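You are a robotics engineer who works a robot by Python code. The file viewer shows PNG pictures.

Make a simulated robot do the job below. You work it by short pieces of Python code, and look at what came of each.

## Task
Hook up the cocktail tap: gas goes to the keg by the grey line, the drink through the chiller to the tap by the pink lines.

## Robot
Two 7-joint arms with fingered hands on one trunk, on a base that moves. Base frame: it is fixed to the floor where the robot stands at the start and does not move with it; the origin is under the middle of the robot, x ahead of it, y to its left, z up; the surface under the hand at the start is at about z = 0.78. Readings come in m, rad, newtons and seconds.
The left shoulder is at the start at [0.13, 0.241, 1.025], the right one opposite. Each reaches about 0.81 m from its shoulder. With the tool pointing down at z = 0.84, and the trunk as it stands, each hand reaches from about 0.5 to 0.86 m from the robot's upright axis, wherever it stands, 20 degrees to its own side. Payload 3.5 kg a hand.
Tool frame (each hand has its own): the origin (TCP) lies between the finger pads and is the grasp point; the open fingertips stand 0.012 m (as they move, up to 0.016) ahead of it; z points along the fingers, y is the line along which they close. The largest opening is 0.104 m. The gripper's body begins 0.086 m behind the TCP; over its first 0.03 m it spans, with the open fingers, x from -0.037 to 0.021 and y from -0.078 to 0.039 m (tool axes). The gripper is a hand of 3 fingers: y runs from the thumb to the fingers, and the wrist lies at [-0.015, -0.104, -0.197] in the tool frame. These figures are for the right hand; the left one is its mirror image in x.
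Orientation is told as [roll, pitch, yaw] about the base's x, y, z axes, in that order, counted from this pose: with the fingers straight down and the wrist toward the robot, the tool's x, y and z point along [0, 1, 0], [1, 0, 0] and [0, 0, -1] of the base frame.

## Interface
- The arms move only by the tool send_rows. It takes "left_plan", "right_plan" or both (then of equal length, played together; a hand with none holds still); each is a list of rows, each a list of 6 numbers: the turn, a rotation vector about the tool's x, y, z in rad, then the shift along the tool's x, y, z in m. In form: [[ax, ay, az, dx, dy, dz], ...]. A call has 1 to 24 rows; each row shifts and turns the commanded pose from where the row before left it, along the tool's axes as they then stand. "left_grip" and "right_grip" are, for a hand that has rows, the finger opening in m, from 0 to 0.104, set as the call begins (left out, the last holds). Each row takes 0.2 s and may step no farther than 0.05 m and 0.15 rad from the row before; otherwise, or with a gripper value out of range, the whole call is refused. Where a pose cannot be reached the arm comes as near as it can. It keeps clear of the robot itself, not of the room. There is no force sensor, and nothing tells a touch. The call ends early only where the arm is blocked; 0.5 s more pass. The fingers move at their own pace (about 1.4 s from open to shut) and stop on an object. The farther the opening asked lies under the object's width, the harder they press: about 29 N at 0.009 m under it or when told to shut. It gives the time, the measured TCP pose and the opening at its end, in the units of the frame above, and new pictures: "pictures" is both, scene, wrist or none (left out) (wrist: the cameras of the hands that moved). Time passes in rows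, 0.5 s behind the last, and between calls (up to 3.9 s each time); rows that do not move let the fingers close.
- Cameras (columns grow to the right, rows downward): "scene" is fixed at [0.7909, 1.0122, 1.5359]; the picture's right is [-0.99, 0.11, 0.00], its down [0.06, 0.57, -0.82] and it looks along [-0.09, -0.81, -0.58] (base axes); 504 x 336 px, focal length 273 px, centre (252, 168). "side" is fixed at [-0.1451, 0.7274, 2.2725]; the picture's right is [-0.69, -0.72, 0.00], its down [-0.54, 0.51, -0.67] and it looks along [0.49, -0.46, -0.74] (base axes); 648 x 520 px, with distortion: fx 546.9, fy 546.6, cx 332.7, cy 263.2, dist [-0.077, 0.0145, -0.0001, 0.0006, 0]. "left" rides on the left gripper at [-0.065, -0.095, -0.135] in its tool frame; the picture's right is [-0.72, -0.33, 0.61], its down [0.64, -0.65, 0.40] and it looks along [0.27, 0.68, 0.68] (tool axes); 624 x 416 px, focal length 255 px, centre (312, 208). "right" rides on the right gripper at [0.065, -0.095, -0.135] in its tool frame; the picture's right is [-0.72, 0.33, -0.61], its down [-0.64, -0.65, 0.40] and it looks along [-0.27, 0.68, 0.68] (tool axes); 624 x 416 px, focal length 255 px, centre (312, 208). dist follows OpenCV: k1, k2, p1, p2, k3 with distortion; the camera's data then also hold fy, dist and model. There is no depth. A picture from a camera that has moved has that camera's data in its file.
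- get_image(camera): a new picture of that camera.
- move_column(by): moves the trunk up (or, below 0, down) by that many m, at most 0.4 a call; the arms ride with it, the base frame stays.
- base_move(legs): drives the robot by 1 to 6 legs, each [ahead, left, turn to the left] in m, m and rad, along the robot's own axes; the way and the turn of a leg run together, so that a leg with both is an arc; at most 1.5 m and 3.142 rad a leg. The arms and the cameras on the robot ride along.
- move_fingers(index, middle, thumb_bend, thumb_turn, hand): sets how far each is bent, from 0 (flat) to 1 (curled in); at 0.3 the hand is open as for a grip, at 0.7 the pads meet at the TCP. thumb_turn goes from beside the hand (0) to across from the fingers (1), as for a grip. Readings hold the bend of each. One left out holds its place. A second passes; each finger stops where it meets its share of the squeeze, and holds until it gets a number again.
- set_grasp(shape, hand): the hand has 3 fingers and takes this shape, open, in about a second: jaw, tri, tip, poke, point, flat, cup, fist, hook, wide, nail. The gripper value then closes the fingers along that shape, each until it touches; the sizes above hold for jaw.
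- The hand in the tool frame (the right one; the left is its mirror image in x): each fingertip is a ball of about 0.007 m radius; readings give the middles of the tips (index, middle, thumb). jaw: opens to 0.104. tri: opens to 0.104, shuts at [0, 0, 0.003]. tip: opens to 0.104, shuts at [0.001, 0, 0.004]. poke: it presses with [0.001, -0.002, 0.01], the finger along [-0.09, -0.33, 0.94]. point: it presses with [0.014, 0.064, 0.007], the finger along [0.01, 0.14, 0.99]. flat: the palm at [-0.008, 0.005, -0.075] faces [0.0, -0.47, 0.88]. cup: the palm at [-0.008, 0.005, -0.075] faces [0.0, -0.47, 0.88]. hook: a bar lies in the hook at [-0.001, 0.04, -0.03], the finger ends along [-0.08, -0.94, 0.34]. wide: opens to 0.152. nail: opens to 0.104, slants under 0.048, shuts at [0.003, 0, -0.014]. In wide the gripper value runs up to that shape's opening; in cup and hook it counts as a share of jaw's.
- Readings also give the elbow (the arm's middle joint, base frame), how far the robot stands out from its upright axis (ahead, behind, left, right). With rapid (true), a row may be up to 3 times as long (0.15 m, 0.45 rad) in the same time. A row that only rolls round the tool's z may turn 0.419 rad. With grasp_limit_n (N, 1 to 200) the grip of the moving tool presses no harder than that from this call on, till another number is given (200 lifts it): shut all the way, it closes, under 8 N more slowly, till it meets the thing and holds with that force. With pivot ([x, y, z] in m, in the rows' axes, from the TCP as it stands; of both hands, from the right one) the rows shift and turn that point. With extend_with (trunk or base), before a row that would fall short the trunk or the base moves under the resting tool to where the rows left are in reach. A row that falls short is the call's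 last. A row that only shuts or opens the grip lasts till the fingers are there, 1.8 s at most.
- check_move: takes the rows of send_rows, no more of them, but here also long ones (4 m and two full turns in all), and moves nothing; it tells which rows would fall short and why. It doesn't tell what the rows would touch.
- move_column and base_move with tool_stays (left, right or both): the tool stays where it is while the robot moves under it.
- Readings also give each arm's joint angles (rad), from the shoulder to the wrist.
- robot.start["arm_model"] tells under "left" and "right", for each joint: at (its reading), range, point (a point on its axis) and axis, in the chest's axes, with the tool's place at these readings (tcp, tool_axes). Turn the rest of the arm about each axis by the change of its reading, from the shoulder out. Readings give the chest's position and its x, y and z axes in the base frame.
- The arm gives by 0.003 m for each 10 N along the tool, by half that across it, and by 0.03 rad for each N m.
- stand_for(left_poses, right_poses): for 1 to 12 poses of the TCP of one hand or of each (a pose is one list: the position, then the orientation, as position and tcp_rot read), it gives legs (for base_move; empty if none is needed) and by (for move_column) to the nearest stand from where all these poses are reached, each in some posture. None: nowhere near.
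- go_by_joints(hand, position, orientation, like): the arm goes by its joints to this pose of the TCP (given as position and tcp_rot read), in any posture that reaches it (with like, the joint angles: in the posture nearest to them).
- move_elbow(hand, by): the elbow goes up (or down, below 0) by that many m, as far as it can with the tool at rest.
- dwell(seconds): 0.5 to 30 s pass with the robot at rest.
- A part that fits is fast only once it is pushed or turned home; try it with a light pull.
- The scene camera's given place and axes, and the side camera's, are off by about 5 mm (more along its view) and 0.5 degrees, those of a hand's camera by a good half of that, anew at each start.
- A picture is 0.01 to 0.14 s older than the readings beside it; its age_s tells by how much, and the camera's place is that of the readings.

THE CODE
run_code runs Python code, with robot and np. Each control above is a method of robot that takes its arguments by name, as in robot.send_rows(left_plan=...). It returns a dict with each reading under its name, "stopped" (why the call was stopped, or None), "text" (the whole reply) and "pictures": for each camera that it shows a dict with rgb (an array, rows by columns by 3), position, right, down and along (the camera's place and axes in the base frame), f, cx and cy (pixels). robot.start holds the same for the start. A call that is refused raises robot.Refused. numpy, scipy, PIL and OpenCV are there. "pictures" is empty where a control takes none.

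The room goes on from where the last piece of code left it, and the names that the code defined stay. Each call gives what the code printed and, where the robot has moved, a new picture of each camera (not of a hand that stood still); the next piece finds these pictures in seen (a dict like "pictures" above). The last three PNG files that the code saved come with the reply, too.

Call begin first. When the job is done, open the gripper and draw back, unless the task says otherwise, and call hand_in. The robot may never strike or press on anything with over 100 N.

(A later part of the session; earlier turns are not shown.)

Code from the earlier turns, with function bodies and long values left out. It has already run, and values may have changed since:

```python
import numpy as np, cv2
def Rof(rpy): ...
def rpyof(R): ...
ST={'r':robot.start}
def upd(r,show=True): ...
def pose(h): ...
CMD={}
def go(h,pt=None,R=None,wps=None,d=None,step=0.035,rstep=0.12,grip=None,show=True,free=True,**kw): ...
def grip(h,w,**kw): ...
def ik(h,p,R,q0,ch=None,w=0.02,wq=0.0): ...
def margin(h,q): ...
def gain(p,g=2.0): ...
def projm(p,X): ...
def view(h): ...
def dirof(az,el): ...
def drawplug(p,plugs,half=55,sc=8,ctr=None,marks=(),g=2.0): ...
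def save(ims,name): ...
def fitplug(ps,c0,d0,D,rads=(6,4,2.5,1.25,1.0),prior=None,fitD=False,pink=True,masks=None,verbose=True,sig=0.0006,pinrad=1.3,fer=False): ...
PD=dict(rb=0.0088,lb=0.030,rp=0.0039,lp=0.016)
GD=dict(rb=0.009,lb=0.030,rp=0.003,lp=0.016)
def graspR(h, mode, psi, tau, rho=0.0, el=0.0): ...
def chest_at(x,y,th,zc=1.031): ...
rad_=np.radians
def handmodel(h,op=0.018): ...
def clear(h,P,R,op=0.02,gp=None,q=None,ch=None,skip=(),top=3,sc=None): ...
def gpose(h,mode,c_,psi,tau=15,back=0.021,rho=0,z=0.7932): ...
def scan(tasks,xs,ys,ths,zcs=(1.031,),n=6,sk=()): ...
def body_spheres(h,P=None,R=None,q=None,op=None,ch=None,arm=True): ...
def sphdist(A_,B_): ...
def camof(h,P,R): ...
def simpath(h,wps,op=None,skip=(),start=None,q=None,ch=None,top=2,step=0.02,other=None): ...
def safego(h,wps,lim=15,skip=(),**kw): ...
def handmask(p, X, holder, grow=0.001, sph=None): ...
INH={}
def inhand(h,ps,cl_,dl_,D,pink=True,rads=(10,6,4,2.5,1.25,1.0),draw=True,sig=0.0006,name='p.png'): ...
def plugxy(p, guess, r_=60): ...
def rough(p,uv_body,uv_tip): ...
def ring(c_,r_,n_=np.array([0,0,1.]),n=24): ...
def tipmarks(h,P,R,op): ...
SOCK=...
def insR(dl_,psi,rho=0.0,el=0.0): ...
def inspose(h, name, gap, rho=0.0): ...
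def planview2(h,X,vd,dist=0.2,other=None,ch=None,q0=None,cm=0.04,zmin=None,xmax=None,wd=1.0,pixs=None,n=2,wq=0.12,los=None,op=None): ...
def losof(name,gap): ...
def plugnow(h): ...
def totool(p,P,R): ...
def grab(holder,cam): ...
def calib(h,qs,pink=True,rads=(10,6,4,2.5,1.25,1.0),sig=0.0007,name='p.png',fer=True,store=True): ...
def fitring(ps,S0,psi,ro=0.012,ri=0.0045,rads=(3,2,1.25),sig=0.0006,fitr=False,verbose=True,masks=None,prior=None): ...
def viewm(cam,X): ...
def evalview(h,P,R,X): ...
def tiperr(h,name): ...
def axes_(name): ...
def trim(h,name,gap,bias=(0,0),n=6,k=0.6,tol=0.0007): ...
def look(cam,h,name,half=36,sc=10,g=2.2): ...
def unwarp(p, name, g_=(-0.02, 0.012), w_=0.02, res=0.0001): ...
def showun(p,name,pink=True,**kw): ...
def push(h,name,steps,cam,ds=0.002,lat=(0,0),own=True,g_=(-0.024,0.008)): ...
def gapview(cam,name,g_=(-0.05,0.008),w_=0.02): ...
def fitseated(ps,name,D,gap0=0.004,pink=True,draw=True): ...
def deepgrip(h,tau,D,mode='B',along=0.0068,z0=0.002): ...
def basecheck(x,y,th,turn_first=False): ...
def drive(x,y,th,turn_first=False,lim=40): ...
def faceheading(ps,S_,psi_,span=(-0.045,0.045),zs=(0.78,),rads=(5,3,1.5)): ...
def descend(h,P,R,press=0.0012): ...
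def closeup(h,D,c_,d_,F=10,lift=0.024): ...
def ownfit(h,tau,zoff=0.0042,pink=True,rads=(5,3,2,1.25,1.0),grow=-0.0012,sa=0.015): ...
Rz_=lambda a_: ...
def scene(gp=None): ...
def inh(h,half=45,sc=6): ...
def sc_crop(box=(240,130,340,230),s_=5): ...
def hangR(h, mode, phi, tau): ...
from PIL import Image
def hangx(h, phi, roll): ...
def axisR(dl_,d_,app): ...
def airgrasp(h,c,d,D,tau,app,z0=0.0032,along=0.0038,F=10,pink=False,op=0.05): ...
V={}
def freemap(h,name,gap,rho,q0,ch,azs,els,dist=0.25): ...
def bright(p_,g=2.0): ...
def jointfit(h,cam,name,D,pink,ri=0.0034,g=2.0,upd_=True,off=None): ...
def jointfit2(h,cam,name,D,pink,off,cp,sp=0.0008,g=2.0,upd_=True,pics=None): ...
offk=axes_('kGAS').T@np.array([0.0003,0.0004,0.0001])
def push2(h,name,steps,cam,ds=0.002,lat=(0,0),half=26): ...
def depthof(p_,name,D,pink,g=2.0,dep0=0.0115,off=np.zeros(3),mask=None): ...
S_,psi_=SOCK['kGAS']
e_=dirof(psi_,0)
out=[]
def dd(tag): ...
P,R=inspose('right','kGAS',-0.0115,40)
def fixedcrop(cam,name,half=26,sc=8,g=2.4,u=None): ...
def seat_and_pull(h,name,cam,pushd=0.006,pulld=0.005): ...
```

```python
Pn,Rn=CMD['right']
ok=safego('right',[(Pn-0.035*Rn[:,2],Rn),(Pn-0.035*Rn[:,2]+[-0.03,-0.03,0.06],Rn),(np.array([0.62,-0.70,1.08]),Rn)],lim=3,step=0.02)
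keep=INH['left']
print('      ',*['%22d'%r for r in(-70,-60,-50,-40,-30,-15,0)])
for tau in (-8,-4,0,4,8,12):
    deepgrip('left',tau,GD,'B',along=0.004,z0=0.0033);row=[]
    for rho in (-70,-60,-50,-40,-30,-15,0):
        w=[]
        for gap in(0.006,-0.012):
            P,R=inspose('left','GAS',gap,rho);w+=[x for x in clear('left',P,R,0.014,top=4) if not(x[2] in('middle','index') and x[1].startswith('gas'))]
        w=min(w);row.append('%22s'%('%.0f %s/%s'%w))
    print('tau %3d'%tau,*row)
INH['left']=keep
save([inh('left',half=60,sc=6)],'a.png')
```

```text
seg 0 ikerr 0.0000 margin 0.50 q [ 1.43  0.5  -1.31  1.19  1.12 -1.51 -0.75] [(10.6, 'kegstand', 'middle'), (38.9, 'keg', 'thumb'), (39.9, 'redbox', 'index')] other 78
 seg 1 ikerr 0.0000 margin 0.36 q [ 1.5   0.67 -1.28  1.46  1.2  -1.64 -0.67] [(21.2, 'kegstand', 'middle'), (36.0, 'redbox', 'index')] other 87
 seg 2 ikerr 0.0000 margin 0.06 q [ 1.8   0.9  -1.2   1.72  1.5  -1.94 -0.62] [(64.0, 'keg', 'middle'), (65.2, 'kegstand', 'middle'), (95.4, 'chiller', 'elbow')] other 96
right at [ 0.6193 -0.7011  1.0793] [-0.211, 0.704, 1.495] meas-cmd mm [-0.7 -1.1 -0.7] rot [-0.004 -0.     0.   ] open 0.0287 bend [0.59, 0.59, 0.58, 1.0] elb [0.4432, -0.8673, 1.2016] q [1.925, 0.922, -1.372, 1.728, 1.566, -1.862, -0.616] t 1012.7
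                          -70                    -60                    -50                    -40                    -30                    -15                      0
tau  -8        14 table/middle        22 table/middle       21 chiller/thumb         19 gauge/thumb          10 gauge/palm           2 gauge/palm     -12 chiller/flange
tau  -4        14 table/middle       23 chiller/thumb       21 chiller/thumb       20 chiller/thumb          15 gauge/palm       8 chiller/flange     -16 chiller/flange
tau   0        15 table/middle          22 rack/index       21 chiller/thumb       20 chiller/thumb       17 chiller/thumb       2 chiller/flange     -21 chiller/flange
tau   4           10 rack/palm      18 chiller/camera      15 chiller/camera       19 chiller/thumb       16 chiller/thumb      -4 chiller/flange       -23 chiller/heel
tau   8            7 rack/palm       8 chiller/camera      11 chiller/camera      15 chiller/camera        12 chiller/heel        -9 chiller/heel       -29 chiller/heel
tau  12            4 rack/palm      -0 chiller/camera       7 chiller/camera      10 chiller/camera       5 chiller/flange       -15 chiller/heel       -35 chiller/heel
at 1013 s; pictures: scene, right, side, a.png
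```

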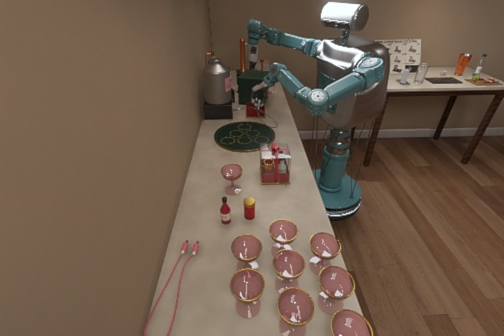

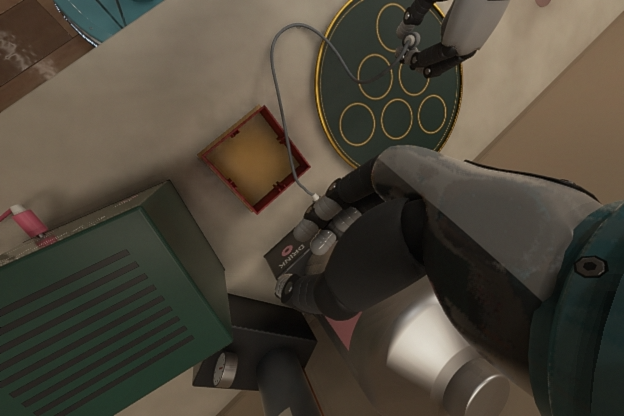

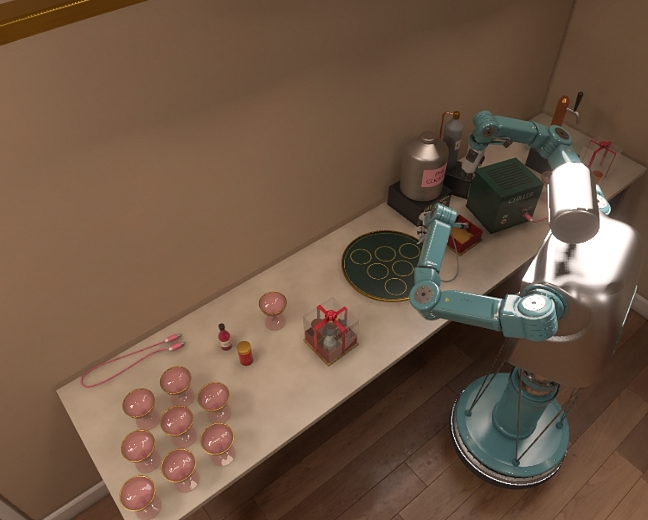

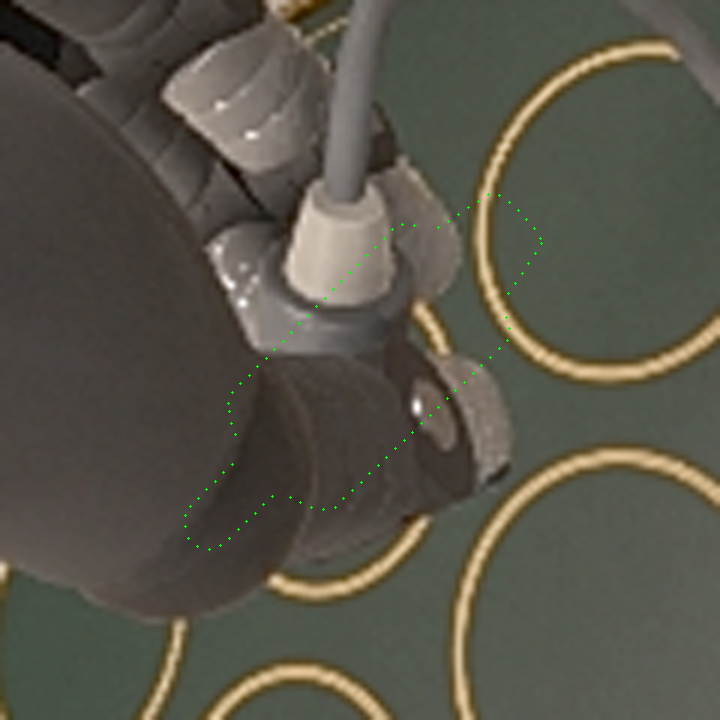

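```python
ok=safego('right',[(np.array([0.56,-0.70,1.20]),Rof([0,-0.2,0.7]))],lim=30)
Rl=graspR('left','B',rad_(75),rad_(25))
ok=safego('left',[(np.array([0.56,-0.33,0.93]),Rof([0,0,-0.4])),(np.array([0.50,-0.19,0.87]),Rl),(np.array([0.50,-0.185,0.815]),Rl)],lim=10)
pL=view('left');Image.fromarray(gain(pL,1.3)).resize((1248,832),Image.LANCZOS).save('a.png')
```

```text
seg 0 ikerr 0.0000 margin 0.17 q [ 2.05  1.43 -1.11  2.03  1.81 -1.4   0.23] [(109.0, 'keg', 'middle'), (143.0, 'chiller', 'index')] other 186
right at [ 0.5603 -0.6995  1.1996] [0.003, -0.206, 0.704] meas-cmd mm [ 0.3  0.5 -0.4] rot [ 0.006 -0.003  0.005] open 0.0287 bend [0.59, 0.59, 0.58, 1.0] elb [0.3262, -0.9688, 1.1923] q [1.97, 1.422, -1.016, 2.03, 1.806, -1.412, 0.232] t 1015.4
 seg 0 ikerr 0.0000 margin 0.59 q [ 1.23  0.46 -1.08  1.92  0.83 -1.42  0.62] [(124.0, 'tray', 'index'), (139.0, 'table', 'index')] other 282
 seg 1 ikerr 0.0000 margin 0.27 q [ 1.12  0.8  -1.28  2.24  0.39 -1.54  0.69] [(76.8, 'table', 'index'), (83.3, 'tray', 'index')] other 348
 seg 2 ikerr 0.0000 margin 0.30 q [ 1.02  0.8  -1.35  2.15  0.25 -1.41  0.73] [(21.8, 'table', 'index'), (51.8, 'tray', 'index')] other 371
left at [ 0.4995 -0.1846  0.8157] [0.437, 0.005, -0.265] meas-cmd mm [-0.5  0.4  0.7] rot [ 0.002  0.005 -0.003] open 0.0089 bend [0.7, 0.67, 0.66, 1.0] elb [0.2225, 0.0028, 1.0063] q [0.986, 0.792, -1.302, 2.154, 0.251, -1.419, 0.689] t 1017.8
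at 1018 s; pictures: scene, right, left, side, a.png
```

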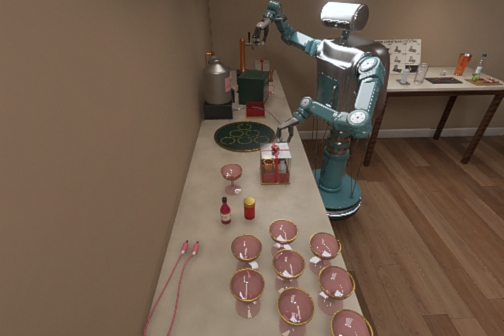

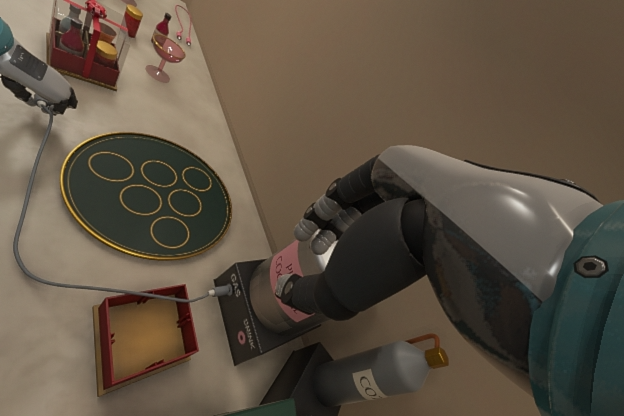

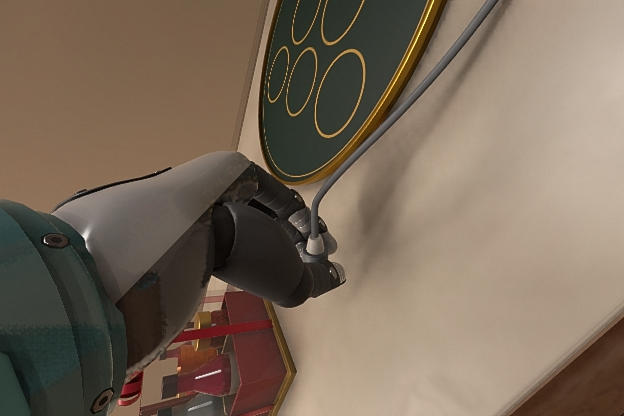

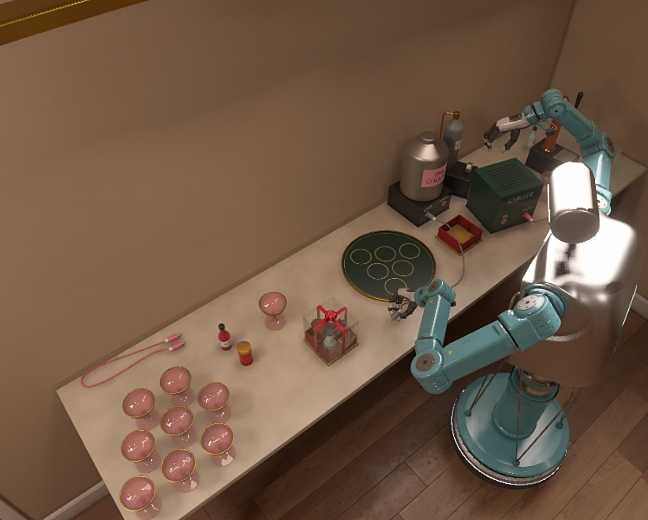

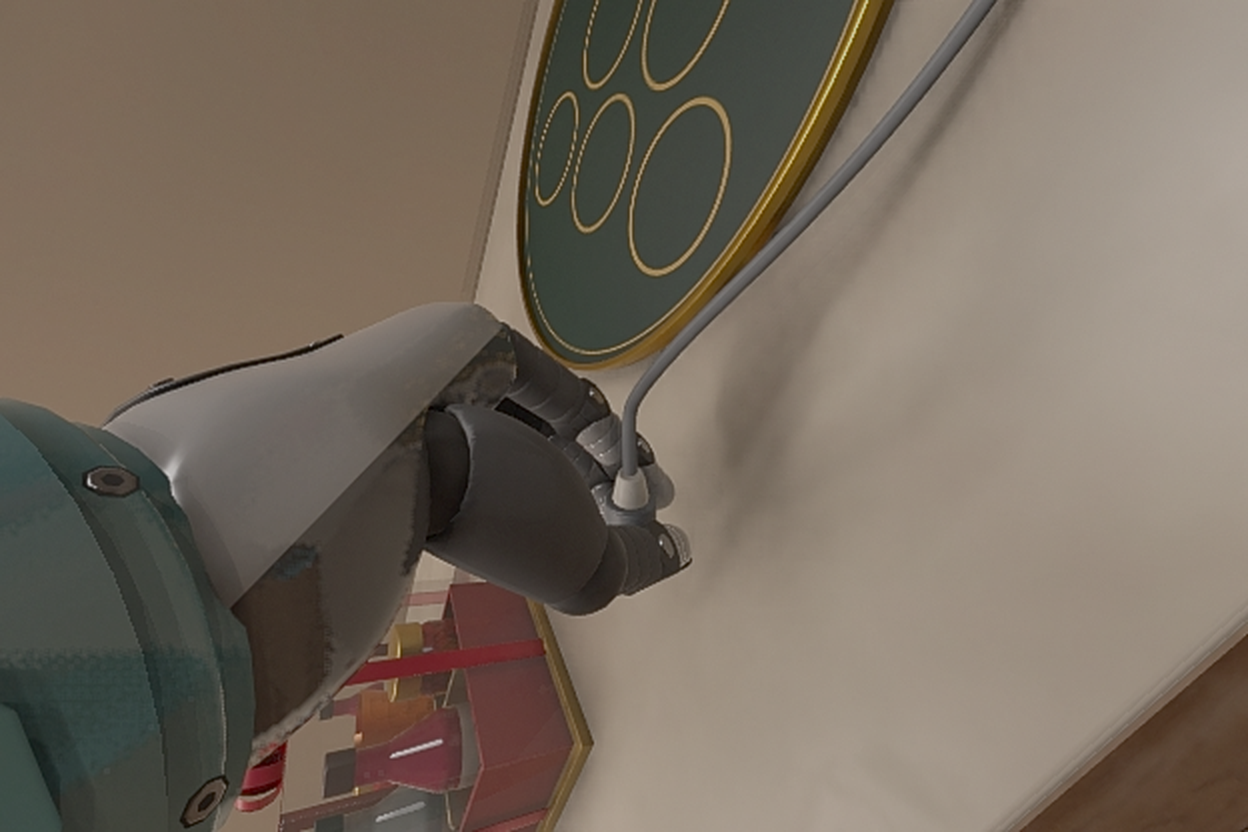

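```python
go('left',np.array([0.50,-0.185,0.798]),Rl,step=0.006,show=False);grip('left',0.036);upd(robot.dwell(seconds=1),False);p1=view('left')
go('left',d=[0,0,0.07],step=0.012);upd(robot.dwell(seconds=1.5),False);p2=view('left')
save([gain(p1,1.3)[100:400,170:470],gain(p2,1.3)[100:400,170:470]],'a.png')
```

```text
left at [ 0.5001 -0.1854  0.7985] [0.439, -0.003, -0.266] meas-cmd mm [ 0.1 -0.2  0.3] rot [ 0.001 -0.003 -0.003] open 0.0344 bend [0.56, 0.56, 0.56, 1.0] elb [0.2194, 0.0025, 0.9995] q [0.955, 0.782, -1.314, 2.112, 0.204, -1.372, 0.702] t 1020.5
  tips [[-0.0055, 0.0252, 0.004], [0.0121, 0.0252, 0.0038], [-0.0006, -0.027, 0.0029]]
left at [ 0.5022 -0.1838  0.8673] [0.438, -0.003, -0.266] meas-cmd mm [ 2.2  1.4 -0.9] rot [ 0.    -0.002 -0.003] open 0.0345 bend [0.56, 0.56, 0.56, 1.0] elb [0.2338, 0.0124, 1.0261] q [1.08, 0.805, -1.243, 2.232, 0.375, -1.513, 0.658] t 1023.1
at 1025 s; pictures: scene, left, side, a.png
```

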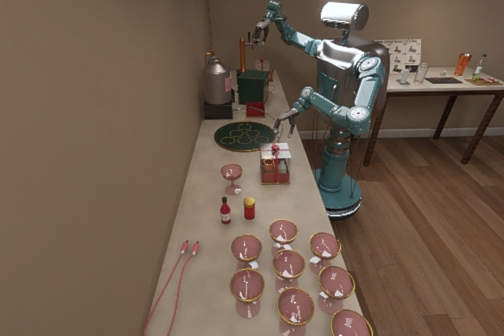

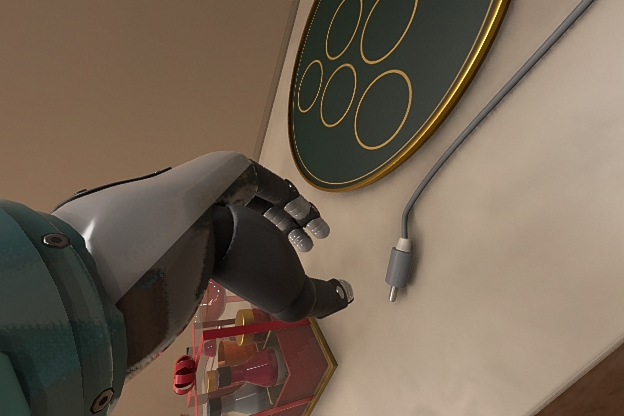

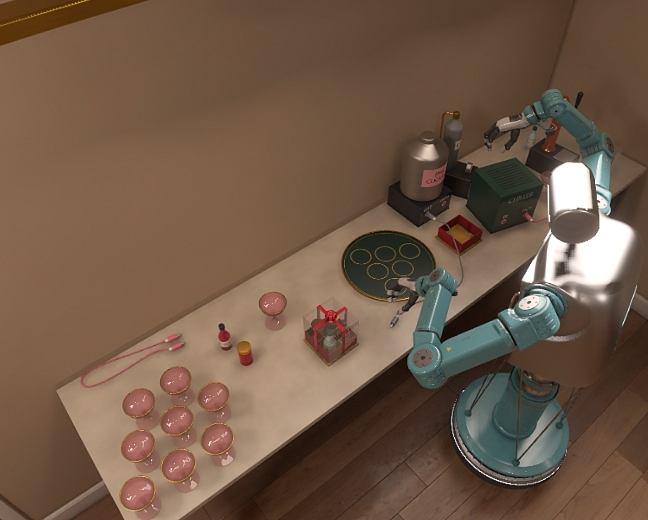

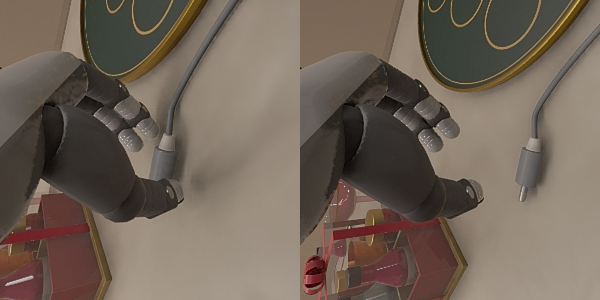

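```python
go('left',np.array([0.50,-0.25,1.15]),Rof([0,-0.2,-0.3]),show=False)
for name,h in(('IN','left'),('IN','right'),('DRINK','left'),('DRINK','right')):
    keep=INH[h];rs=(-60,-45,-30,-15,0,15,30,45,60)
    print(name,h,*['%19d'%r for r in rs])
    for tau in (0,5,10,15):
        deepgrip(h,tau,PD,'B',along=0.004,z0=0.0033);row=[]
        for rho in rs:
            P,R=inspose(h,name,-0.012,rho);parts=handmodel(h,0.014)
            w=[]
            sc=scene()
            allp={k:np.c_[P+v[:,:3]@R.T,v[:,3]] for k,v in parts.items()};allp['wrist']=np.array([np.r_[P+R@np.array([0.015 if h=='left' else -0.015,-0.1045,-0.197]),0.048]])
            for k,Sx in allp.items():
                Sx=Sx[np.linalg.norm(Sx[:,:3]-P,axis=1)>0.05]
                if len(Sx):
                    for o,f_ in sc.items(): w.append((1000*(f_(Sx[:,:3])-Sx[:,3]).min(),o[:7],k[:6]))
            row.append('%19s'%('%.0f %s/%s'%min(w)))
        print('tau %3d'%tau,*row)
    INH[h]=keep
```

```text
IN left                 -60                 -45                 -30                 -15                   0                  15                  30                  45                  60
tau   0  -25 chiller/flange    -16 chiller/palm    -16 chiller/palm    -16 chiller/palm    -16 chiller/palm    -12 chiller/palm     -8 chiller/palm     -4 chiller/palm    -44 redbox/wrist
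tau   5  -13 chiller/flange   -8 chiller/flange     -5 chiller/palm     -5 chiller/palm     -5 chiller/palm     -2 chiller/palm      1 chiller/palm      4 chiller/palm    -44 redbox/wrist
tau  10   -0 chiller/flange    1 chiller/flange      6 chiller/palm      6 chiller/palm    5 chiller/flange      8 chiller/palm    8 chiller/middle    8 chiller/middle    -44 redbox/wrist
tau  15   11 chiller/middle   11 chiller/middle   11 chiller/middle   11 chiller/middle   11 chiller/middle   11 chiller/middle   11 chiller/middle   11 chiller/middle    -38 redbox/wrist
IN right                 -60                 -45                 -30                 -15                   0                  15                  30                  45                  60
tau   0  -17 chiller/flange  -25 chiller/flange  -25 chiller/flange  -25 chiller/flange  -16 chiller/flange    -16 chiller/palm    -16 chiller/palm    -14 chiller/heel    2 chiller/middle
tau   5  -13 chiller/flange  -13 chiller/flange  -13 chiller/flange  -13 chiller/flange  -11 chiller/flange     -5 chiller/palm     -5 chiller/palm   -6 chiller/flange    6 chiller/middle
tau  10   -0 chiller/flange   -0 chiller/flange   -0 chiller/flange   -0 chiller/flange    1 chiller/flange      6 chiller/palm      6 chiller/palm    3 chiller/flange     9 redbox/middle
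tau  15      5 table/camera   11 chiller/middle   11 chiller/middle   11 chiller/middle   11 chiller/middle   11 chiller/middle   12 chiller/middle   13 chiller/middle   12 chiller/middle
DRINK left                 -60                 -45                 -30                 -15                   0                  15                  30                  45                  60
tau   0   -9 chiller/flange    6 kegstan/middle       -16 keg/wrist       -31 keg/wrist      -16 keg/flange         -5 keg/palm         -1 keg/palm    -12 kegstan/heel    -16 kegstan/palm
tau   5  -14 chiller/flange    9 kegstan/middle        -0 keg/wrist       -14 keg/wrist       -4 keg/flange          5 keg/palm    8 kegstan/middle   -3 kegstan/flange     -5 kegstan/palm
tau  10  -22 chiller/flange     11 chiller/palm   11 kegstan/middle         4 keg/wrist        8 keg/flange    9 kegstan/middle   11 kegstan/middle    5 kegstan/flange       -4 tray/wrist
tau  15  -26 chiller/flange     10 chiller/palm   14 kegstan/middle   12 kegstan/middle   12 kegstan/middle   12 kegstan/middle   14 kegstan/middle   15 kegstan/middle       -5 tray/wrist
DRINK right                 -60                 -45                 -30                 -15                   0                  15                  30                  45                  60
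tau   0  -48 chiller/camera  -57 chiller/camera  -61 chiller/camera  -35 chiller/camera   -6 chiller/camera    0 kegstan/middle       -24 keg/wrist       -29 keg/wrist       -7 keg/flange
tau   5  -45 chiller/camera  -71 chiller/camera  -74 chiller/camera  -41 chiller/camera  -12 chiller/camera    5 kegstan/middle        -8 keg/wrist       -12 keg/wrist      2 kegstan/palm
tau  10  -49 chiller/camera  -84 chiller/camera  -86 chiller/camera  -48 chiller/camera  -19 chiller/camera    8 kegstan/middle    8 kegstan/middle         6 keg/wrist    8 kegstan/middle
tau  15  -53 chiller/camera  -81 chiller/camera  -94 chiller/camera  -56 chiller/camera  -26 chiller/camera    2 chiller/camera   12 kegstan/middle   11 kegstan/middle   12 kegstan/middle
at 1027 s; pictures: scene, left, side
```

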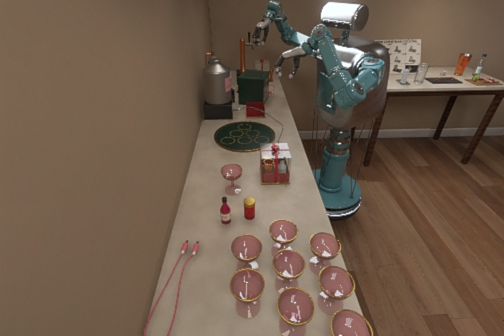

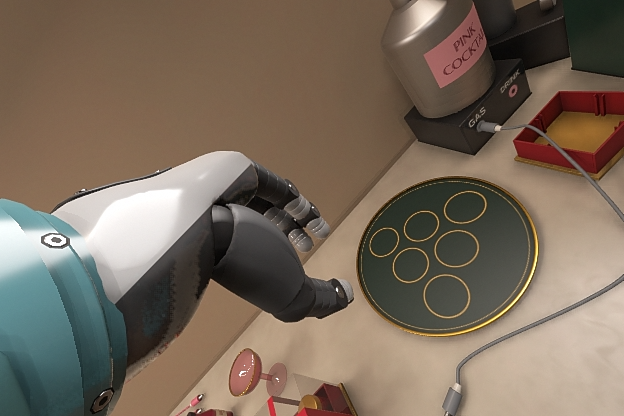

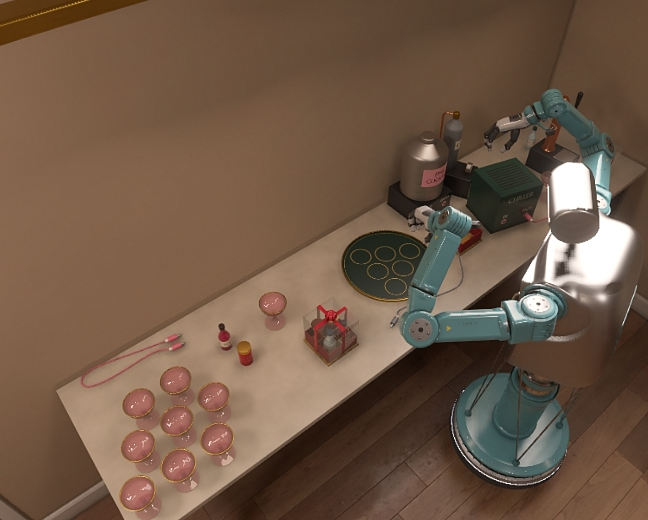

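```python
deepgrip('right',11,PD,'B',along=0.004,z0=0.003)
S_,psi_=SOCK['IN']
for rho in(0,15):
    P,R=inspose('right','IN',-0.012,rho);P2,R2=inspose('right','IN',0.06,rho)
    o=scan([('right',P,R,np.array([1.4,0.5,-1.3,1.1,1.3,-1.2,-0.9])),('right',P2+[0,0,0.06],R2,np.array([1.4,0.5,-1.3,1.1,1.3,-1.2,-0.9]))],(-0.25,-0.18,-0.1),(-0.7,-0.6,-0.5,-0.4),(-0.3,-0.1,0.1),(1.15,),n=10)
```

```text
(0.91, (-0.18, -0.7, 0.1, 1.15), [[1.25, 0.51, -1.03, 1.15, 1.33, -1.01, -0.75], [1.36, 0.68, -1.18, 1.61, 1.29, -1.04, -0.35]])
(0.89, (-0.18, -0.6, 0.1, 1.15), [[1.19, 0.67, -0.91, 1.13, 1.46, -1.07, -0.98], [1.27, 0.9, -1.06, 1.62, 1.46, -1.05, -0.59]])
(0.83, (-0.18, -0.5, 0.1, 1.15), [[1.17, 0.76, -0.79, 0.95, 1.57, -1.18, -1.27], [1.15, 1.05, -0.9, 1.52, 1.63, -1.11, -0.9]])
(0.81, (-0.1, -0.5, -0.1, 1.15), [[1.18, 0.7, -0.95, 1.23, 1.55, -1.12, -1.1], [1.24, 0.94, -1.05, 1.7, 1.57, -1.09, -0.77]])
(0.79, (-0.1, -0.4, 0.1, 1.15), [[0.86, 1.06, -0.56, 1.19, 1.71, -1.22, -1.36], [0.55, 1.36, -0.36, 1.67, 1.84, -1.1, -1.12]])
(0.76, (-0.1, -0.7, -0.1, 1.15), [[1.27, 0.4, -1.19, 1.35, 1.26, -0.99, -0.58], [1.39, 0.52, -1.29, 1.75, 1.21, -1.05, -0.2]])
(0.75, (-0.1, -0.4, -0.1, 1.15), [[1.21, 0.73, -0.85, 0.92, 1.65, -1.26, -1.43], [1.17, 1.04, -0.91, 1.5, 1.73, -1.19, -1.1]])
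(0.73, (-0.1, -0.6, -0.1, 1.15), [[1.22, 0.58, -1.07, 1.35, 1.41, -1.04, -0.81], [1.32, 0.76, -1.18, 1.79, 1.38, -1.05, -0.46]])
(0.71, (-0.1, -0.5, -0.3, 1.15), [[1.34, 0.31, -1.03, 0.84, 1.55, -1.16, -1.28], [1.37, 0.59, -1.15, 1.45, 1.57, -1.14, -0.87]])
(0.65, (-0.18, -0.6, -0.1, 1.15), [[1.37, 0.26, -0.98, 0.68, 1.47, -1.09, -1.2], [1.38, 0.55, -1.14, 1.36, 1.46, -1.09, -0.71]])
(0.8, (-0.18, -0.6, 0.1, 1.15), [[1.39, 0.59, -1.19, 1.04, 1.38, -1.17, -0.84], [1.51, 0.79, -1.33, 1.54, 1.41, -1.21, -0.48]])
(0.8, (-0.1, -0.6, -0.1, 1.15), [[1.41, 0.48, -1.3, 1.28, 1.33, -1.16, -0.67], [1.55, 0.63, -1.42, 1.7, 1.36, -1.21, -0.34]])
(0.79, (-0.18, -0.5, 0.1, 1.15), [[1.36, 0.72, -1.11, 0.94, 1.47, -1.2, -1.09], [1.46, 0.98, -1.25, 1.49, 1.51, -1.22, -0.74]])
(0.79, (-0.1, -0.5, -0.1, 1.15), [[1.38, 0.65, -1.23, 1.22, 1.43, -1.18, -0.92], [1.5, 0.85, -1.34, 1.68, 1.47, -1.21, -0.61]])
(0.78, (-0.18, -0.7, 0.1, 1.15), [[1.43, 0.38, -1.25, 0.98, 1.29, -1.15, -0.67], [1.56, 0.54, -1.39, 1.46, 1.33, -1.21, -0.3]])
(0.78, (-0.1, -0.4, 0.1, 1.15), [[1.17, 1.1, -1.02, 1.28, 1.59, -1.18, -1.15], [1.2, 1.36, -1.04, 1.73, 1.63, -1.19, -0.89]])
(0.77, (-0.1, -0.4, -0.1, 1.15), [[1.37, 0.72, -1.15, 1.0, 1.53, -1.24, -1.23], [1.45, 0.99, -1.26, 1.54, 1.59, -1.24, -0.92]])
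(0.66, (-0.1, -0.7, -0.1, 1.15), [[1.44, 0.26, -1.37, 1.2, 1.26, -1.15, -0.49], [1.59, 0.37, -1.48, 1.61, 1.3, -1.21, -0.15]])
(0.66, (-0.1, -0.7, 0.1, 1.15), [[1.39, 0.61, -1.34, 1.51, 1.22, -1.15, -0.33], [1.57, 0.68, -1.46, 1.86, 1.25, -1.23, -0.01]])
(0.63, (-0.1, -0.5, -0.3, 1.15), [[1.46, 0.23, -1.24, 0.8, 1.44, -1.21, -1.12], [1.55, 0.5, -1.38, 1.41, 1.49, -1.23, -0.73]])
at 1027 s; pictures: none, as the robot has not moved
```

```python
P,R=inspose('right','IN',0.004,0)
for b in ((-0.10,-0.60,-0.15,1.15),(-0.08,-0.55,-0.25,1.12)):
    chn=chest_at(*b)
    qr,e_,_=ik('right',P,R,np.array([1.22,0.58,-1.07,1.35,1.41,-1.04,-0.81]),chn,w=0.02);print('BASE',b,np.round(qr,2),'%.4f m %.2f'%(e_,margin('right',qr).min()),clear('right',P,R,0.014,q=qr,ch=chn))
    O_=body_spheres('right',P,R,qr,0.014,chn)
    for el,daz in ((-28,8),(-55,6)):
        V['IN',b,el]=planview2('left',S_-0.003*dirof(psi_,0),dirof(psi_-rad_(90-daz),rad_(el)),dist=0.28,other=O_,ch=chn,q0=np.array([1.5,0.3,-1.2,1.0,1.5,-1.1,0.2]),cm=0.04,wd=4,pixs=[(230,90),(150,150),(300,90),(120,320),(170,220)],los=losof('IN',0.004)[:2],n=3)
```

```text
BASE (-0.1, -0.6, -0.15, 1.15) [ 1.23  0.53 -1.11  1.37  1.39 -1.03 -0.78] 0.0000 m 0.94 [(18.7, 'chiller', 'flange'), (40.9, 'table', 'index'), (63.0, 'redbox', 'middle')]
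view left P [ 0.43  -0.662  0.875] rpy [ 3.02  1.51 -2.22] q [ 1.2   0.35 -1.07  0.95  1.98 -1.43  1.57] pix [472. 150.] dist 0.280 az/el [-102.  -28.] cost 0.04 occ [0 0] [(39.8, 'table', 'middle'), (46.2, 'redbox', 'palm')] other 83
view left P [ 0.452 -0.679  0.869] rpy [1.19 1.42 2.52] q [ 1.2   0.4  -1.1   1.13  1.86 -1.25  2.  ] pix [453. 219.] dist 0.282 az/el [-102.  -28.] cost 0.04 occ [0 0] [(39.7, 'table', 'middle'), (47.3, 'redbox', 'index')] other 61
view left P [ 0.428 -0.692  0.932] rpy [ 3.02  1.15 -2.12] q [ 1.06  0.26 -0.77  0.96  2.05 -1.46  1.64] pix [392.  91.] dist 0.279 az/el [-102.  -28.] cost 0.05 occ [0 0] [(69.6, 'redbox', 'palm'), (82.2, 'table', 'palm')] other 46
view left P [ 0.606 -0.69   0.897] rpy [-0.62  0.2  -0.15] q [ 1.51  0.11 -1.23  0.61  1.46 -0.88  0.63] pix [503. 321.] dist 0.285 az/el [-104.  -55.] cost 0.01 occ [0 0] [(39.7, 'redbox', 'middle'), (79.9, 'kegstand', 'middle')] other 104
view left P [ 0.467 -0.656  0.897] rpy [-0.27  0.99  0.33] q [ 1.62  0.19 -1.51  0.8   1.85 -1.46  1.25] pix [472. 151.] dist 0.280 az/el [-104.  -55.] cost 0.03 occ [0 0] [(39.9, 'redbox', 'middle'), (81.5, 'table', 'middle')] other 84
view left P [ 0.417 -0.716  0.947] rpy [-0.27  1.46  0.61] q [ 1.47  0.24 -1.26  0.96  2.02 -1.47  1.67] pix [392.  91.] dist 0.279 az/el [-104.  -55.] cost 0.05 occ [0 0] [(96.3, 'redbox', 'index'), (98.9, 'chiller', 'index')] other 39
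BASE (-0.08, -0.55, -0.25, 1.12) [ 1.34  0.55 -1.13  1.41  1.48 -1.09 -0.84] 0.0000 m 0.92 [(18.7, 'chiller', 'flange'), (40.9, 'table', 'index'), (63.0, 'redbox', 'middle')]
view left P [ 0.638 -0.709  0.89 ] rpy [ 0.68  0.08 -2.07] q [ 1.54  0.11 -1.1   0.68  1.6  -0.96 -1.74] pix [323.  89.] dist 0.286 az/el [-102.  -28.] cost 0.04 occ [0 0] [(39.7, 'chiller', 'middle'), (40.0, 'redbox', 'index')] other 89
view left P [ 0.64  -0.718  0.91 ] rpy [ 0.65 -0.18 -1.99] q [ 1.5   0.1  -0.92  0.63  1.69 -0.96 -1.75] pix [393.  89.] dist 0.285 az/el [-102.  -28.] cost 0.04 occ [0 0] [(39.8, 'chiller', 'middle'), (60.3, 'redbox', 'thumb')] other 103
view left P [ 0.624 -0.726  0.946] rpy [ 0.61 -0.5  -2.04] q [ 1.47  0.06 -0.62  0.49  1.81 -1.12 -1.88] pix [474. 147.] dist 0.293 az/el [-102.  -28.] cost 0.07 occ [0 0] [(39.4, 'chiller', 'index'), (88.6, 'redbox', 'thumb')] other 110
view left P [ 0.619 -0.713  0.904] rpy [-0.62  0.05 -0.38] q [ 1.53  0.21 -1.17  0.84  1.4  -0.85  0.58] pix [503. 320.] dist 0.280 az/el [-104.  -55.] cost 0.00 occ [0 0] [(50.4, 'redbox', 'middle'), (65.1, 'keg', 'middle')] other 105
view left P [ 0.582 -0.691  0.897] rpy [-0.53  0.26 -0.6 ] q [ 1.63  0.1  -1.2   0.56  1.61 -1.17  0.24] pix [454. 221.] dist 0.292 az/el [-104.  -55.] cost 0.02 occ [0 0] [(39.2, 'redbox', 'middle'), (72.3, 'chiller', 'index')] other 97
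view left P [ 0.426 -0.69   0.927] rpy [-0.73  1.3  -0.1 ] q [ 1.55  0.34 -1.31  1.12  2.02 -1.46  1.52] pix [393.  91.] dist 0.279 az/el [-104.  -55.] cost 0.04 occ [0 0] [(76.1, 'redbox', 'index'), (98.6, 'chiller', 'index')] other 52
at 1027 s; pictures: none, as the robot has not moved
```

```python
drive(-0.09,-0.57,-0.2)
P0,Rv=inspose('right','IN',0.03,0)
ok=safego('right',[(P0+[-0.03,0.02,0.20],Rv),(P0+[-0.01,0.04,0.06],Rv)],lim=25)
pv=[viewm('right',S_)];A_=axes_('IN')
for dv in ([-0.04,0.06,0.05],[0.0,0.05,0.01],[-0.02,0.03,-0.0]):
    if safego('right',[(P0+np.array(dv)@A_,Rv)],lim=15,show=False): pv.append(viewm('right',S_))
Si=fitring(pv,S_,psi_,ri=0.0045,fitr=True,rads=(5,3,2,1.25))
print(faceheading(pv,Si,psi_,span=(-0.08,0.02)))
save([drawplug(p_,[],half=34,sc=6,ctr=Si,marks=[ring(Si,0.012,dirof(psi_,0))],g=2.2) for p_ in pv],'a.png')
```

```text
base path [(188, 'chiller'), (198, 'keg'), (250, 'gift')]
t 1029.4 stopped None base [-0.0956, -0.5697, -0.206] trunk [-0.256, 0.498]
  left [0.3924, -0.5437, 1.1499] [-0.001, -0.201, -0.726] open 0.0345 elb [0.3099, -0.2251, 1.1383] q [1.564, 0.702, -0.709, 2.178, 1.236, -1.686, 0.733]
  right [0.2622, -0.9792, 1.1994] [0.001, -0.203, 0.279] open 0.0287 elb [-0.0605, -1.1259, 1.1882] q [1.972, 1.421, -1.016, 2.03, 1.803, -1.415, 0.232]
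 seg 0 ikerr 0.0000 margin 0.46 q [ 1.69  0.65 -1.27  1.67  1.67 -1.18 -0.48] [(103.4, 'chiller', 'middle'), (213.8, 'redbox', 'middle'), (292.8, 'table', 'thumb')] other 156
 seg 1 ikerr 0.0000 margin 0.84 q [ 1.45  0.57 -1.39  1.57  1.49 -0.94 -0.56] [(71.5, 'chiller', 'middle'), (87.9, 'redbox', 'middle')] other 160
right at [ 0.4382 -0.7483  0.8933] [-0.193, -0.004, 1.222] meas-cmd mm [-0.3  1.1  0.4] rot [ 0.003 -0.002  0.004] open 0.0287 bend [0.59, 0.59, 0.58, 1.0] elb [0.1606, -1.0115, 1.0867] q [1.452, 0.576, -1.388, 1.58, 1.489, -0.941, -0.562] t 1032.6
 seg 0 ikerr 0.0000 margin 0.91 q [ 1.44  0.52 -1.41  1.6   1.41 -0.92 -0.46] [(82.2, 'chiller', 'middle'), (85.0, 'redbox', 'middle'), (90.9, 'table', 'index')] other 204
 seg 0 ikerr 0.0001 margin 0.87 q [ 1.38  0.46 -1.39  1.37  1.49 -0.88 -0.7 ] [(38.8, 'redbox', 'middle'), (46.4, 'chiller', 'flange'), (77.6, 'table', 'index')] other 216
 seg 0 ikerr 0.0001 margin 0.91 q [ 1.34  0.55 -1.4   1.5   1.45 -0.86 -0.65] [(40.9, 'table', 'index'), (50.2, 'redbox', 'middle')] other 246
ring [ 0.5082 -0.8129  0.8297] r [0.012  0.0045] n [72, 33, 72, 72] med 0.17 [[-0.3, 0.3, -0.3], [-0.0, 0.0, -0.0], [0.5, -0.5, 0.2], [-0.2, 0.1, 0.1]]
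off -0.2 mm heading -19.8 [0.78] [23]
off 0.3 mm heading -20.0 [0.78] [11]
off 1.2 mm heading -19.9 [0.78] [18]
off 0.3 mm heading -19.7 [0.78] [22]
[array([-0.0002, -0.3456,  0.78  ]), array([ 0.0003, -0.3492,  0.78  ]), array([ 0.0012, -0.3474,  0.78  ]), array([ 0.0003, -0.3434,  0.78  ])]
at 1035 s; pictures: scene, right, left, side, a.png
```

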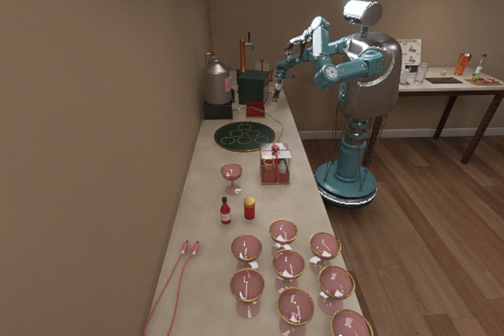

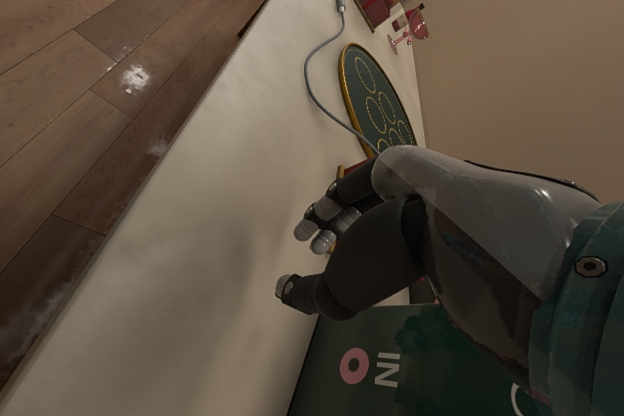

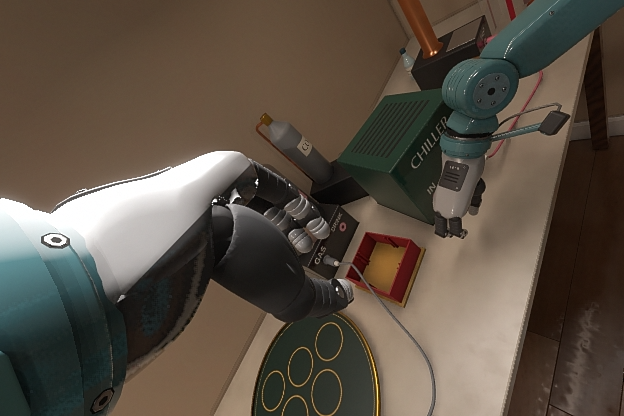

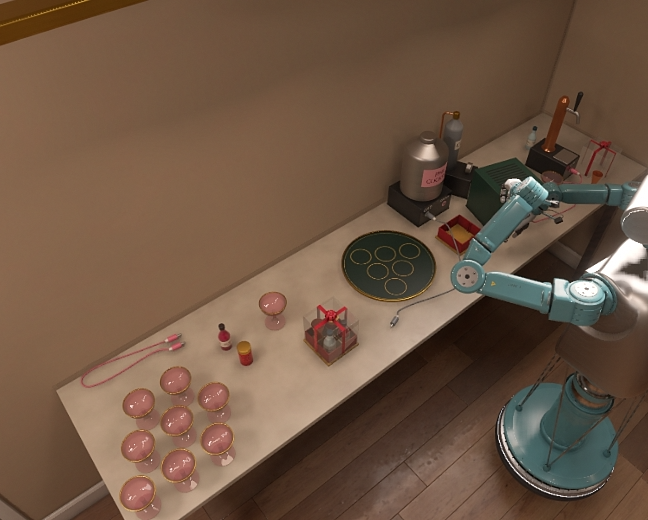

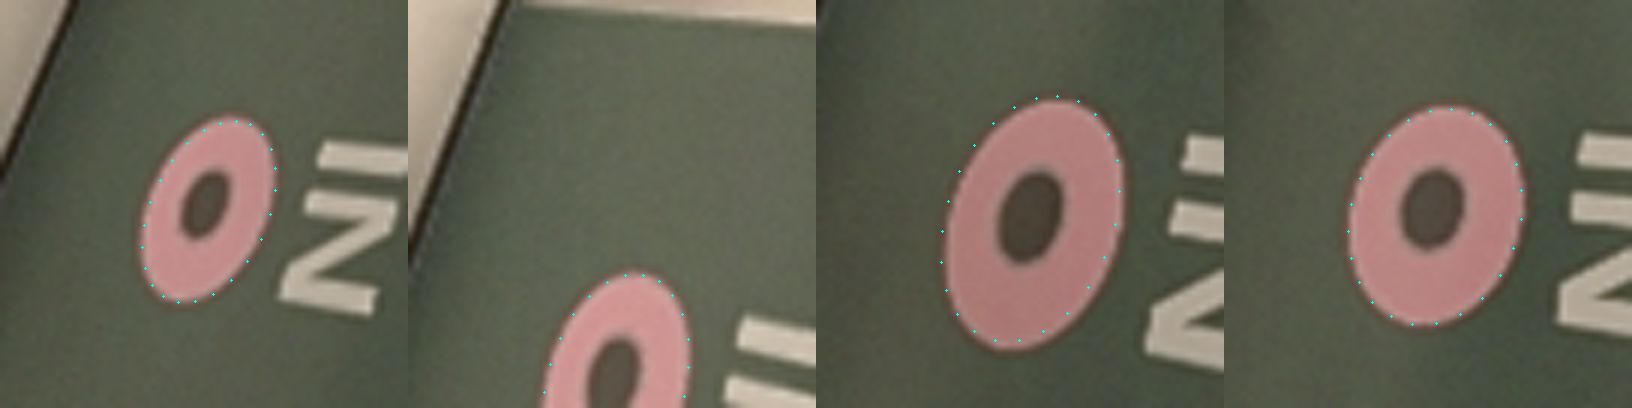

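```python
SOCK['IN']=(np.array([0.5082,-0.8129,0.8298]),rad_(-19.9))
ok=safego('right',[(CMD['right'][0]+[-0.03,0,0.18],Rv),(np.array([0.33,-0.90,1.17]),Rof([0,-0.3,0.3]))],lim=30)
cP=np.array([0.915,0.41,0.789])
for h,mode,q0 in(('left','A',[1.5,0.3,-1.2,1.0,1.0,-1.0,0.8]),('right','B',[1.5,0.3,-1.2,1.0,1.0,-1.0,0.8])):
  for rho in (0,-15):
    P,R=gpose(h,mode,cP,rad_(-105),tau=2,back=0.016,rho=rho,z=0.7925);print(h,rho,np.round(rpyof(R),2),clear(h,P,R,0.025,top=5))
    o=scan([(h,P,R,np.array(q0))],(0.05,0.1,0.14),(0.0,0.1,0.2,0.3,0.4,0.5,0.6),(-0.4,-0.2,0,0.2),(1.05,1.12),n=4)
```

```text
seg 0 ikerr 0.0000 margin 0.78 q [ 1.65  0.65 -1.29  1.73  1.61 -1.15 -0.42] [(58.6, 'table', 'index'), (69.8, 'chiller', 'flange'), (91.5, 'redbox', 'middle')] other 152
 seg 1 ikerr 0.0000 margin 0.37 q [ 1.85  1.23 -1.06  2.14  1.54 -1.22  0.48] [(111.1, 'chiller', 'middle'), (214.0, 'redbox', 'middle'), (284.7, 'table', 'thumb')] other 160
right at [ 0.3271 -0.8989  1.1696] [-0.001, -0.305, 0.301] meas-cmd mm [-2.9  1.1 -0.4] rot [ 0.001 -0.005  0.001] open 0.0287 bend [0.59, 0.59, 0.58, 1.0] elb [-0.0033, -1.1232, 1.1872] q [1.827, 1.241, -1.037, 2.159, 1.525, -1.211, 0.492] t 1038.1
left 0 [-0.03  0.   -0.26] [(1.1, 'table', 'middle'), (37.8, 'wall', 'middle'), (50.0, 'glasses', 'flange'), (61.7, 'smallbottle', 'camera'), (114.4, 'jar', 'camera')]
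(1.07, (0.14, 0.3, -0.4, 1.12), [[1.21, 0.83, -0.98, 1.16, 0.94, -0.93, 0.45]])
(1.0, (0.14, 0.4, -0.4, 1.12), [[1.3, 0.6, -1.06, 1.05, 0.8, -0.98, 0.6]])
(0.98, (0.1, 0.2, -0.4, 1.05), [[1.34, 1.01, -0.85, 1.09, 1.16, -1.03, 0.13]])
(0.96, (0.1, 0.3, -0.4, 1.05), [[1.45, 0.86, -1.02, 1.14, 1.04, -1.05, 0.39]])
left -15 [-0.03 -0.26 -0.26] [(-2.9, 'table', 'thumb'), (10.0, 'glasses', 'flange'), (47.3, 'wall', 'middle'), (64.9, 'smallbottle', 'camera'), (86.4, 'jar', 'camera')]
(1.16, (0.1, 0.2, -0.4, 1.05), [[1.0, 1.1, -0.61, 1.35, 1.01, -0.75, 0.28]])
(1.12, (0.1, 0.1, -0.4, 1.05), [[0.8, 1.06, -0.15, 1.16, 1.19, -0.84, -0.21]])
(1.12, (0.14, 0.3, -0.4, 1.12), [[0.93, 0.89, -0.76, 1.39, 0.6, -0.74, 0.65]])
(1.1, (0.1, 0.2, -0.2, 1.05), [[1.3, 0.75, -0.81, 1.14, 0.94, -0.79, 0.19]])
right 0 [-0.03  0.   -0.26] [(1.3, 'table', 'index'), (42.8, 'wall', 'middle'), (46.0, 'glasses', 'camera'), (81.7, 'smallbottle', 'flange'), (150.9, 'jar', 'flange')]
(0.85, (0.14, 0.6, 0.2, 1.12), [[1.37, 0.5, -1.13, 0.89, 0.63, -1.11, 0.91]])
(0.83, (0.1, 0.6, 0.2, 1.05), [[1.61, 0.51, -1.2, 0.86, 0.75, -1.18, 0.84]])
(0.75, (0.14, 0.6, 0.2, 1.05), [[1.62, 0.68, -1.32, 1.2, 0.8, -1.26, 1.03]])
(0.69, (0.14, 0.5, 0.2, 1.05), [[1.67, 0.43, -1.39, 1.07, 0.77, -1.31, 1.15]])
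right -15 [-0.03 -0.26 -0.26] [(-2.9, 'table', 'thumb'), (5.2, 'glasses', 'camera'), (52.4, 'wall', 'middle'), (76.6, 'smallbottle', 'flange'), (126.3, 'jar', 'wrist')]
(0.91, (0.14, 0.6, 0.2, 1.12), [[1.16, 0.55, -0.95, 1.17, 0.19, -1.1, 1.11]])
(0.84, (0.1, 0.6, 0.2, 1.05), [[1.43, 0.61, -1.08, 1.2, 0.37, -1.17, 1.08]])
(0.81, (0.1, 0.6, 0.2, 1.12), [[1.26, 0.42, -0.95, 0.84, 0.21, -0.94, 1.02]])
(0.77, (0.1, 0.5, 0.2, 1.05), [[1.51, 0.37, -1.18, 1.05, 0.32, -1.24, 1.18]])
at 1038 s; pictures: scene, right, side
```

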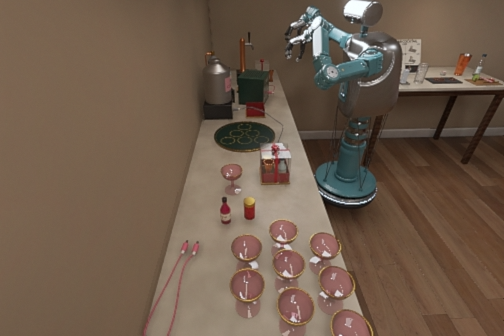

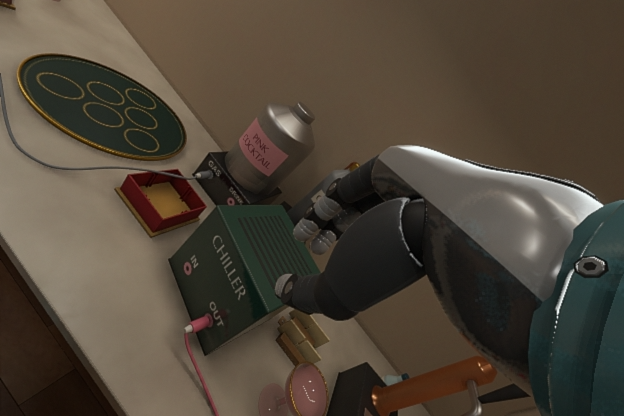

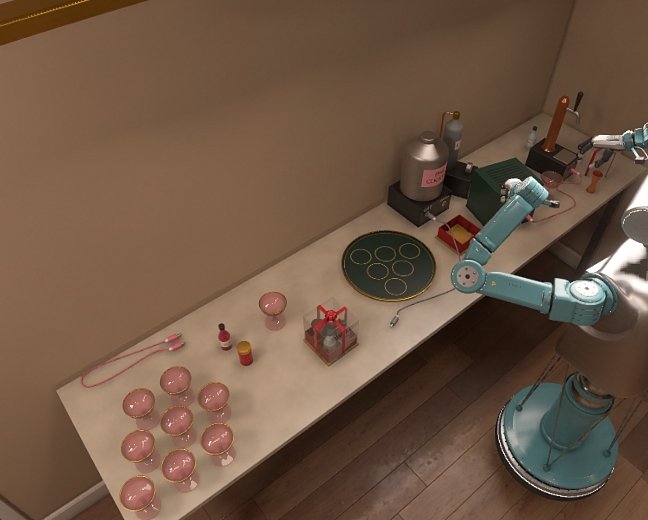

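```python
if drive(-0.05,0.30,-0.2): drive(0.12,0.30,-0.35)
P,R=gpose('left','A',cP,rad_(-105),tau=2,back=0.016,rho=0,z=0.7925)
ok=safego('left',[(np.array([0.86,0.40,1.08]),R),(P+[-0.005,0,0.13],R)],lim=35,grip=0.024)
p1=view('left');Image.fromarray(gain(p1,1.3)).resize((1248,832),Image.LANCZOS).save('a.png')
```

```text
base path [(217, 'glasses'), (230, 'chiller'), (231, 'gift')]
t 1042.7 stopped None base [-0.0493, 0.2851, -0.208] trunk [-0.257, 0.497]
  left [0.4358, 0.3111, 1.1494] [-0.002, -0.199, -0.732] open 0.0345 elb [0.3514, 0.6299, 1.1395] q [1.559, 0.703, -0.709, 2.18, 1.234, -1.681, 0.733]
  right [0.3694, -0.0462, 1.1695] [-0.003, -0.304, 0.298] open 0.0287 elb [0.038, -0.2639, 1.1854] q [1.829, 1.239, -1.037, 2.155, 1.527, -1.215, 0.487]
base path [(188, 'glasses'), (222, 'gift'), (289, 'jar')]
t 1044.9 stopped None base [0.1189, 0.2966, -0.347] trunk [-0.257, 0.497]
  left [0.6042, 0.2596, 1.1495] [-0.004, -0.201, -0.87] open 0.0345 elb [0.5651, 0.5862, 1.1397] q [1.559, 0.703, -0.709, 2.178, 1.234, -1.682, 0.733]
  right [0.488, -0.0844, 1.1689] [-0.003, -0.304, 0.158] open 0.0287 elb [0.1283, -0.2542, 1.1872] q [1.827, 1.241, -1.037, 2.155, 1.527, -1.213, 0.487]
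 seg 0 ikerr 0.0000 margin 0.34 q [ 1.61  0.74 -0.89  1.24  1.   -1.49  0.43] [(90.7, 'wall', 'middle'), (180.4, 'glasses', 'elbow'), (216.7, 'smallbottle', 'middle')] other 317
 seg 1 ikerr 0.0000 margin 0.56 q [ 1.39  0.66 -0.94  0.95  0.97 -1.09  0.28] [(41.2, 'wall', 'middle'), (100.4, 'glasses', 'thumb')] other 371
left at [0.9081 0.4136 0.9227] [-0.033, 0.0, -0.264] meas-cmd mm [-2.2  2.6  0.2] rot [ 0.002 -0.    -0.002] open 0.0236 bend [0.61, 0.61, 0.61, 1.0] elb [0.5579, 0.5721, 1.0805] q [1.342, 0.649, -0.84, 0.97, 0.906, -1.131, 0.262] t 1048.2
at 1048 s; pictures: scene, right, left, side, a.png
```

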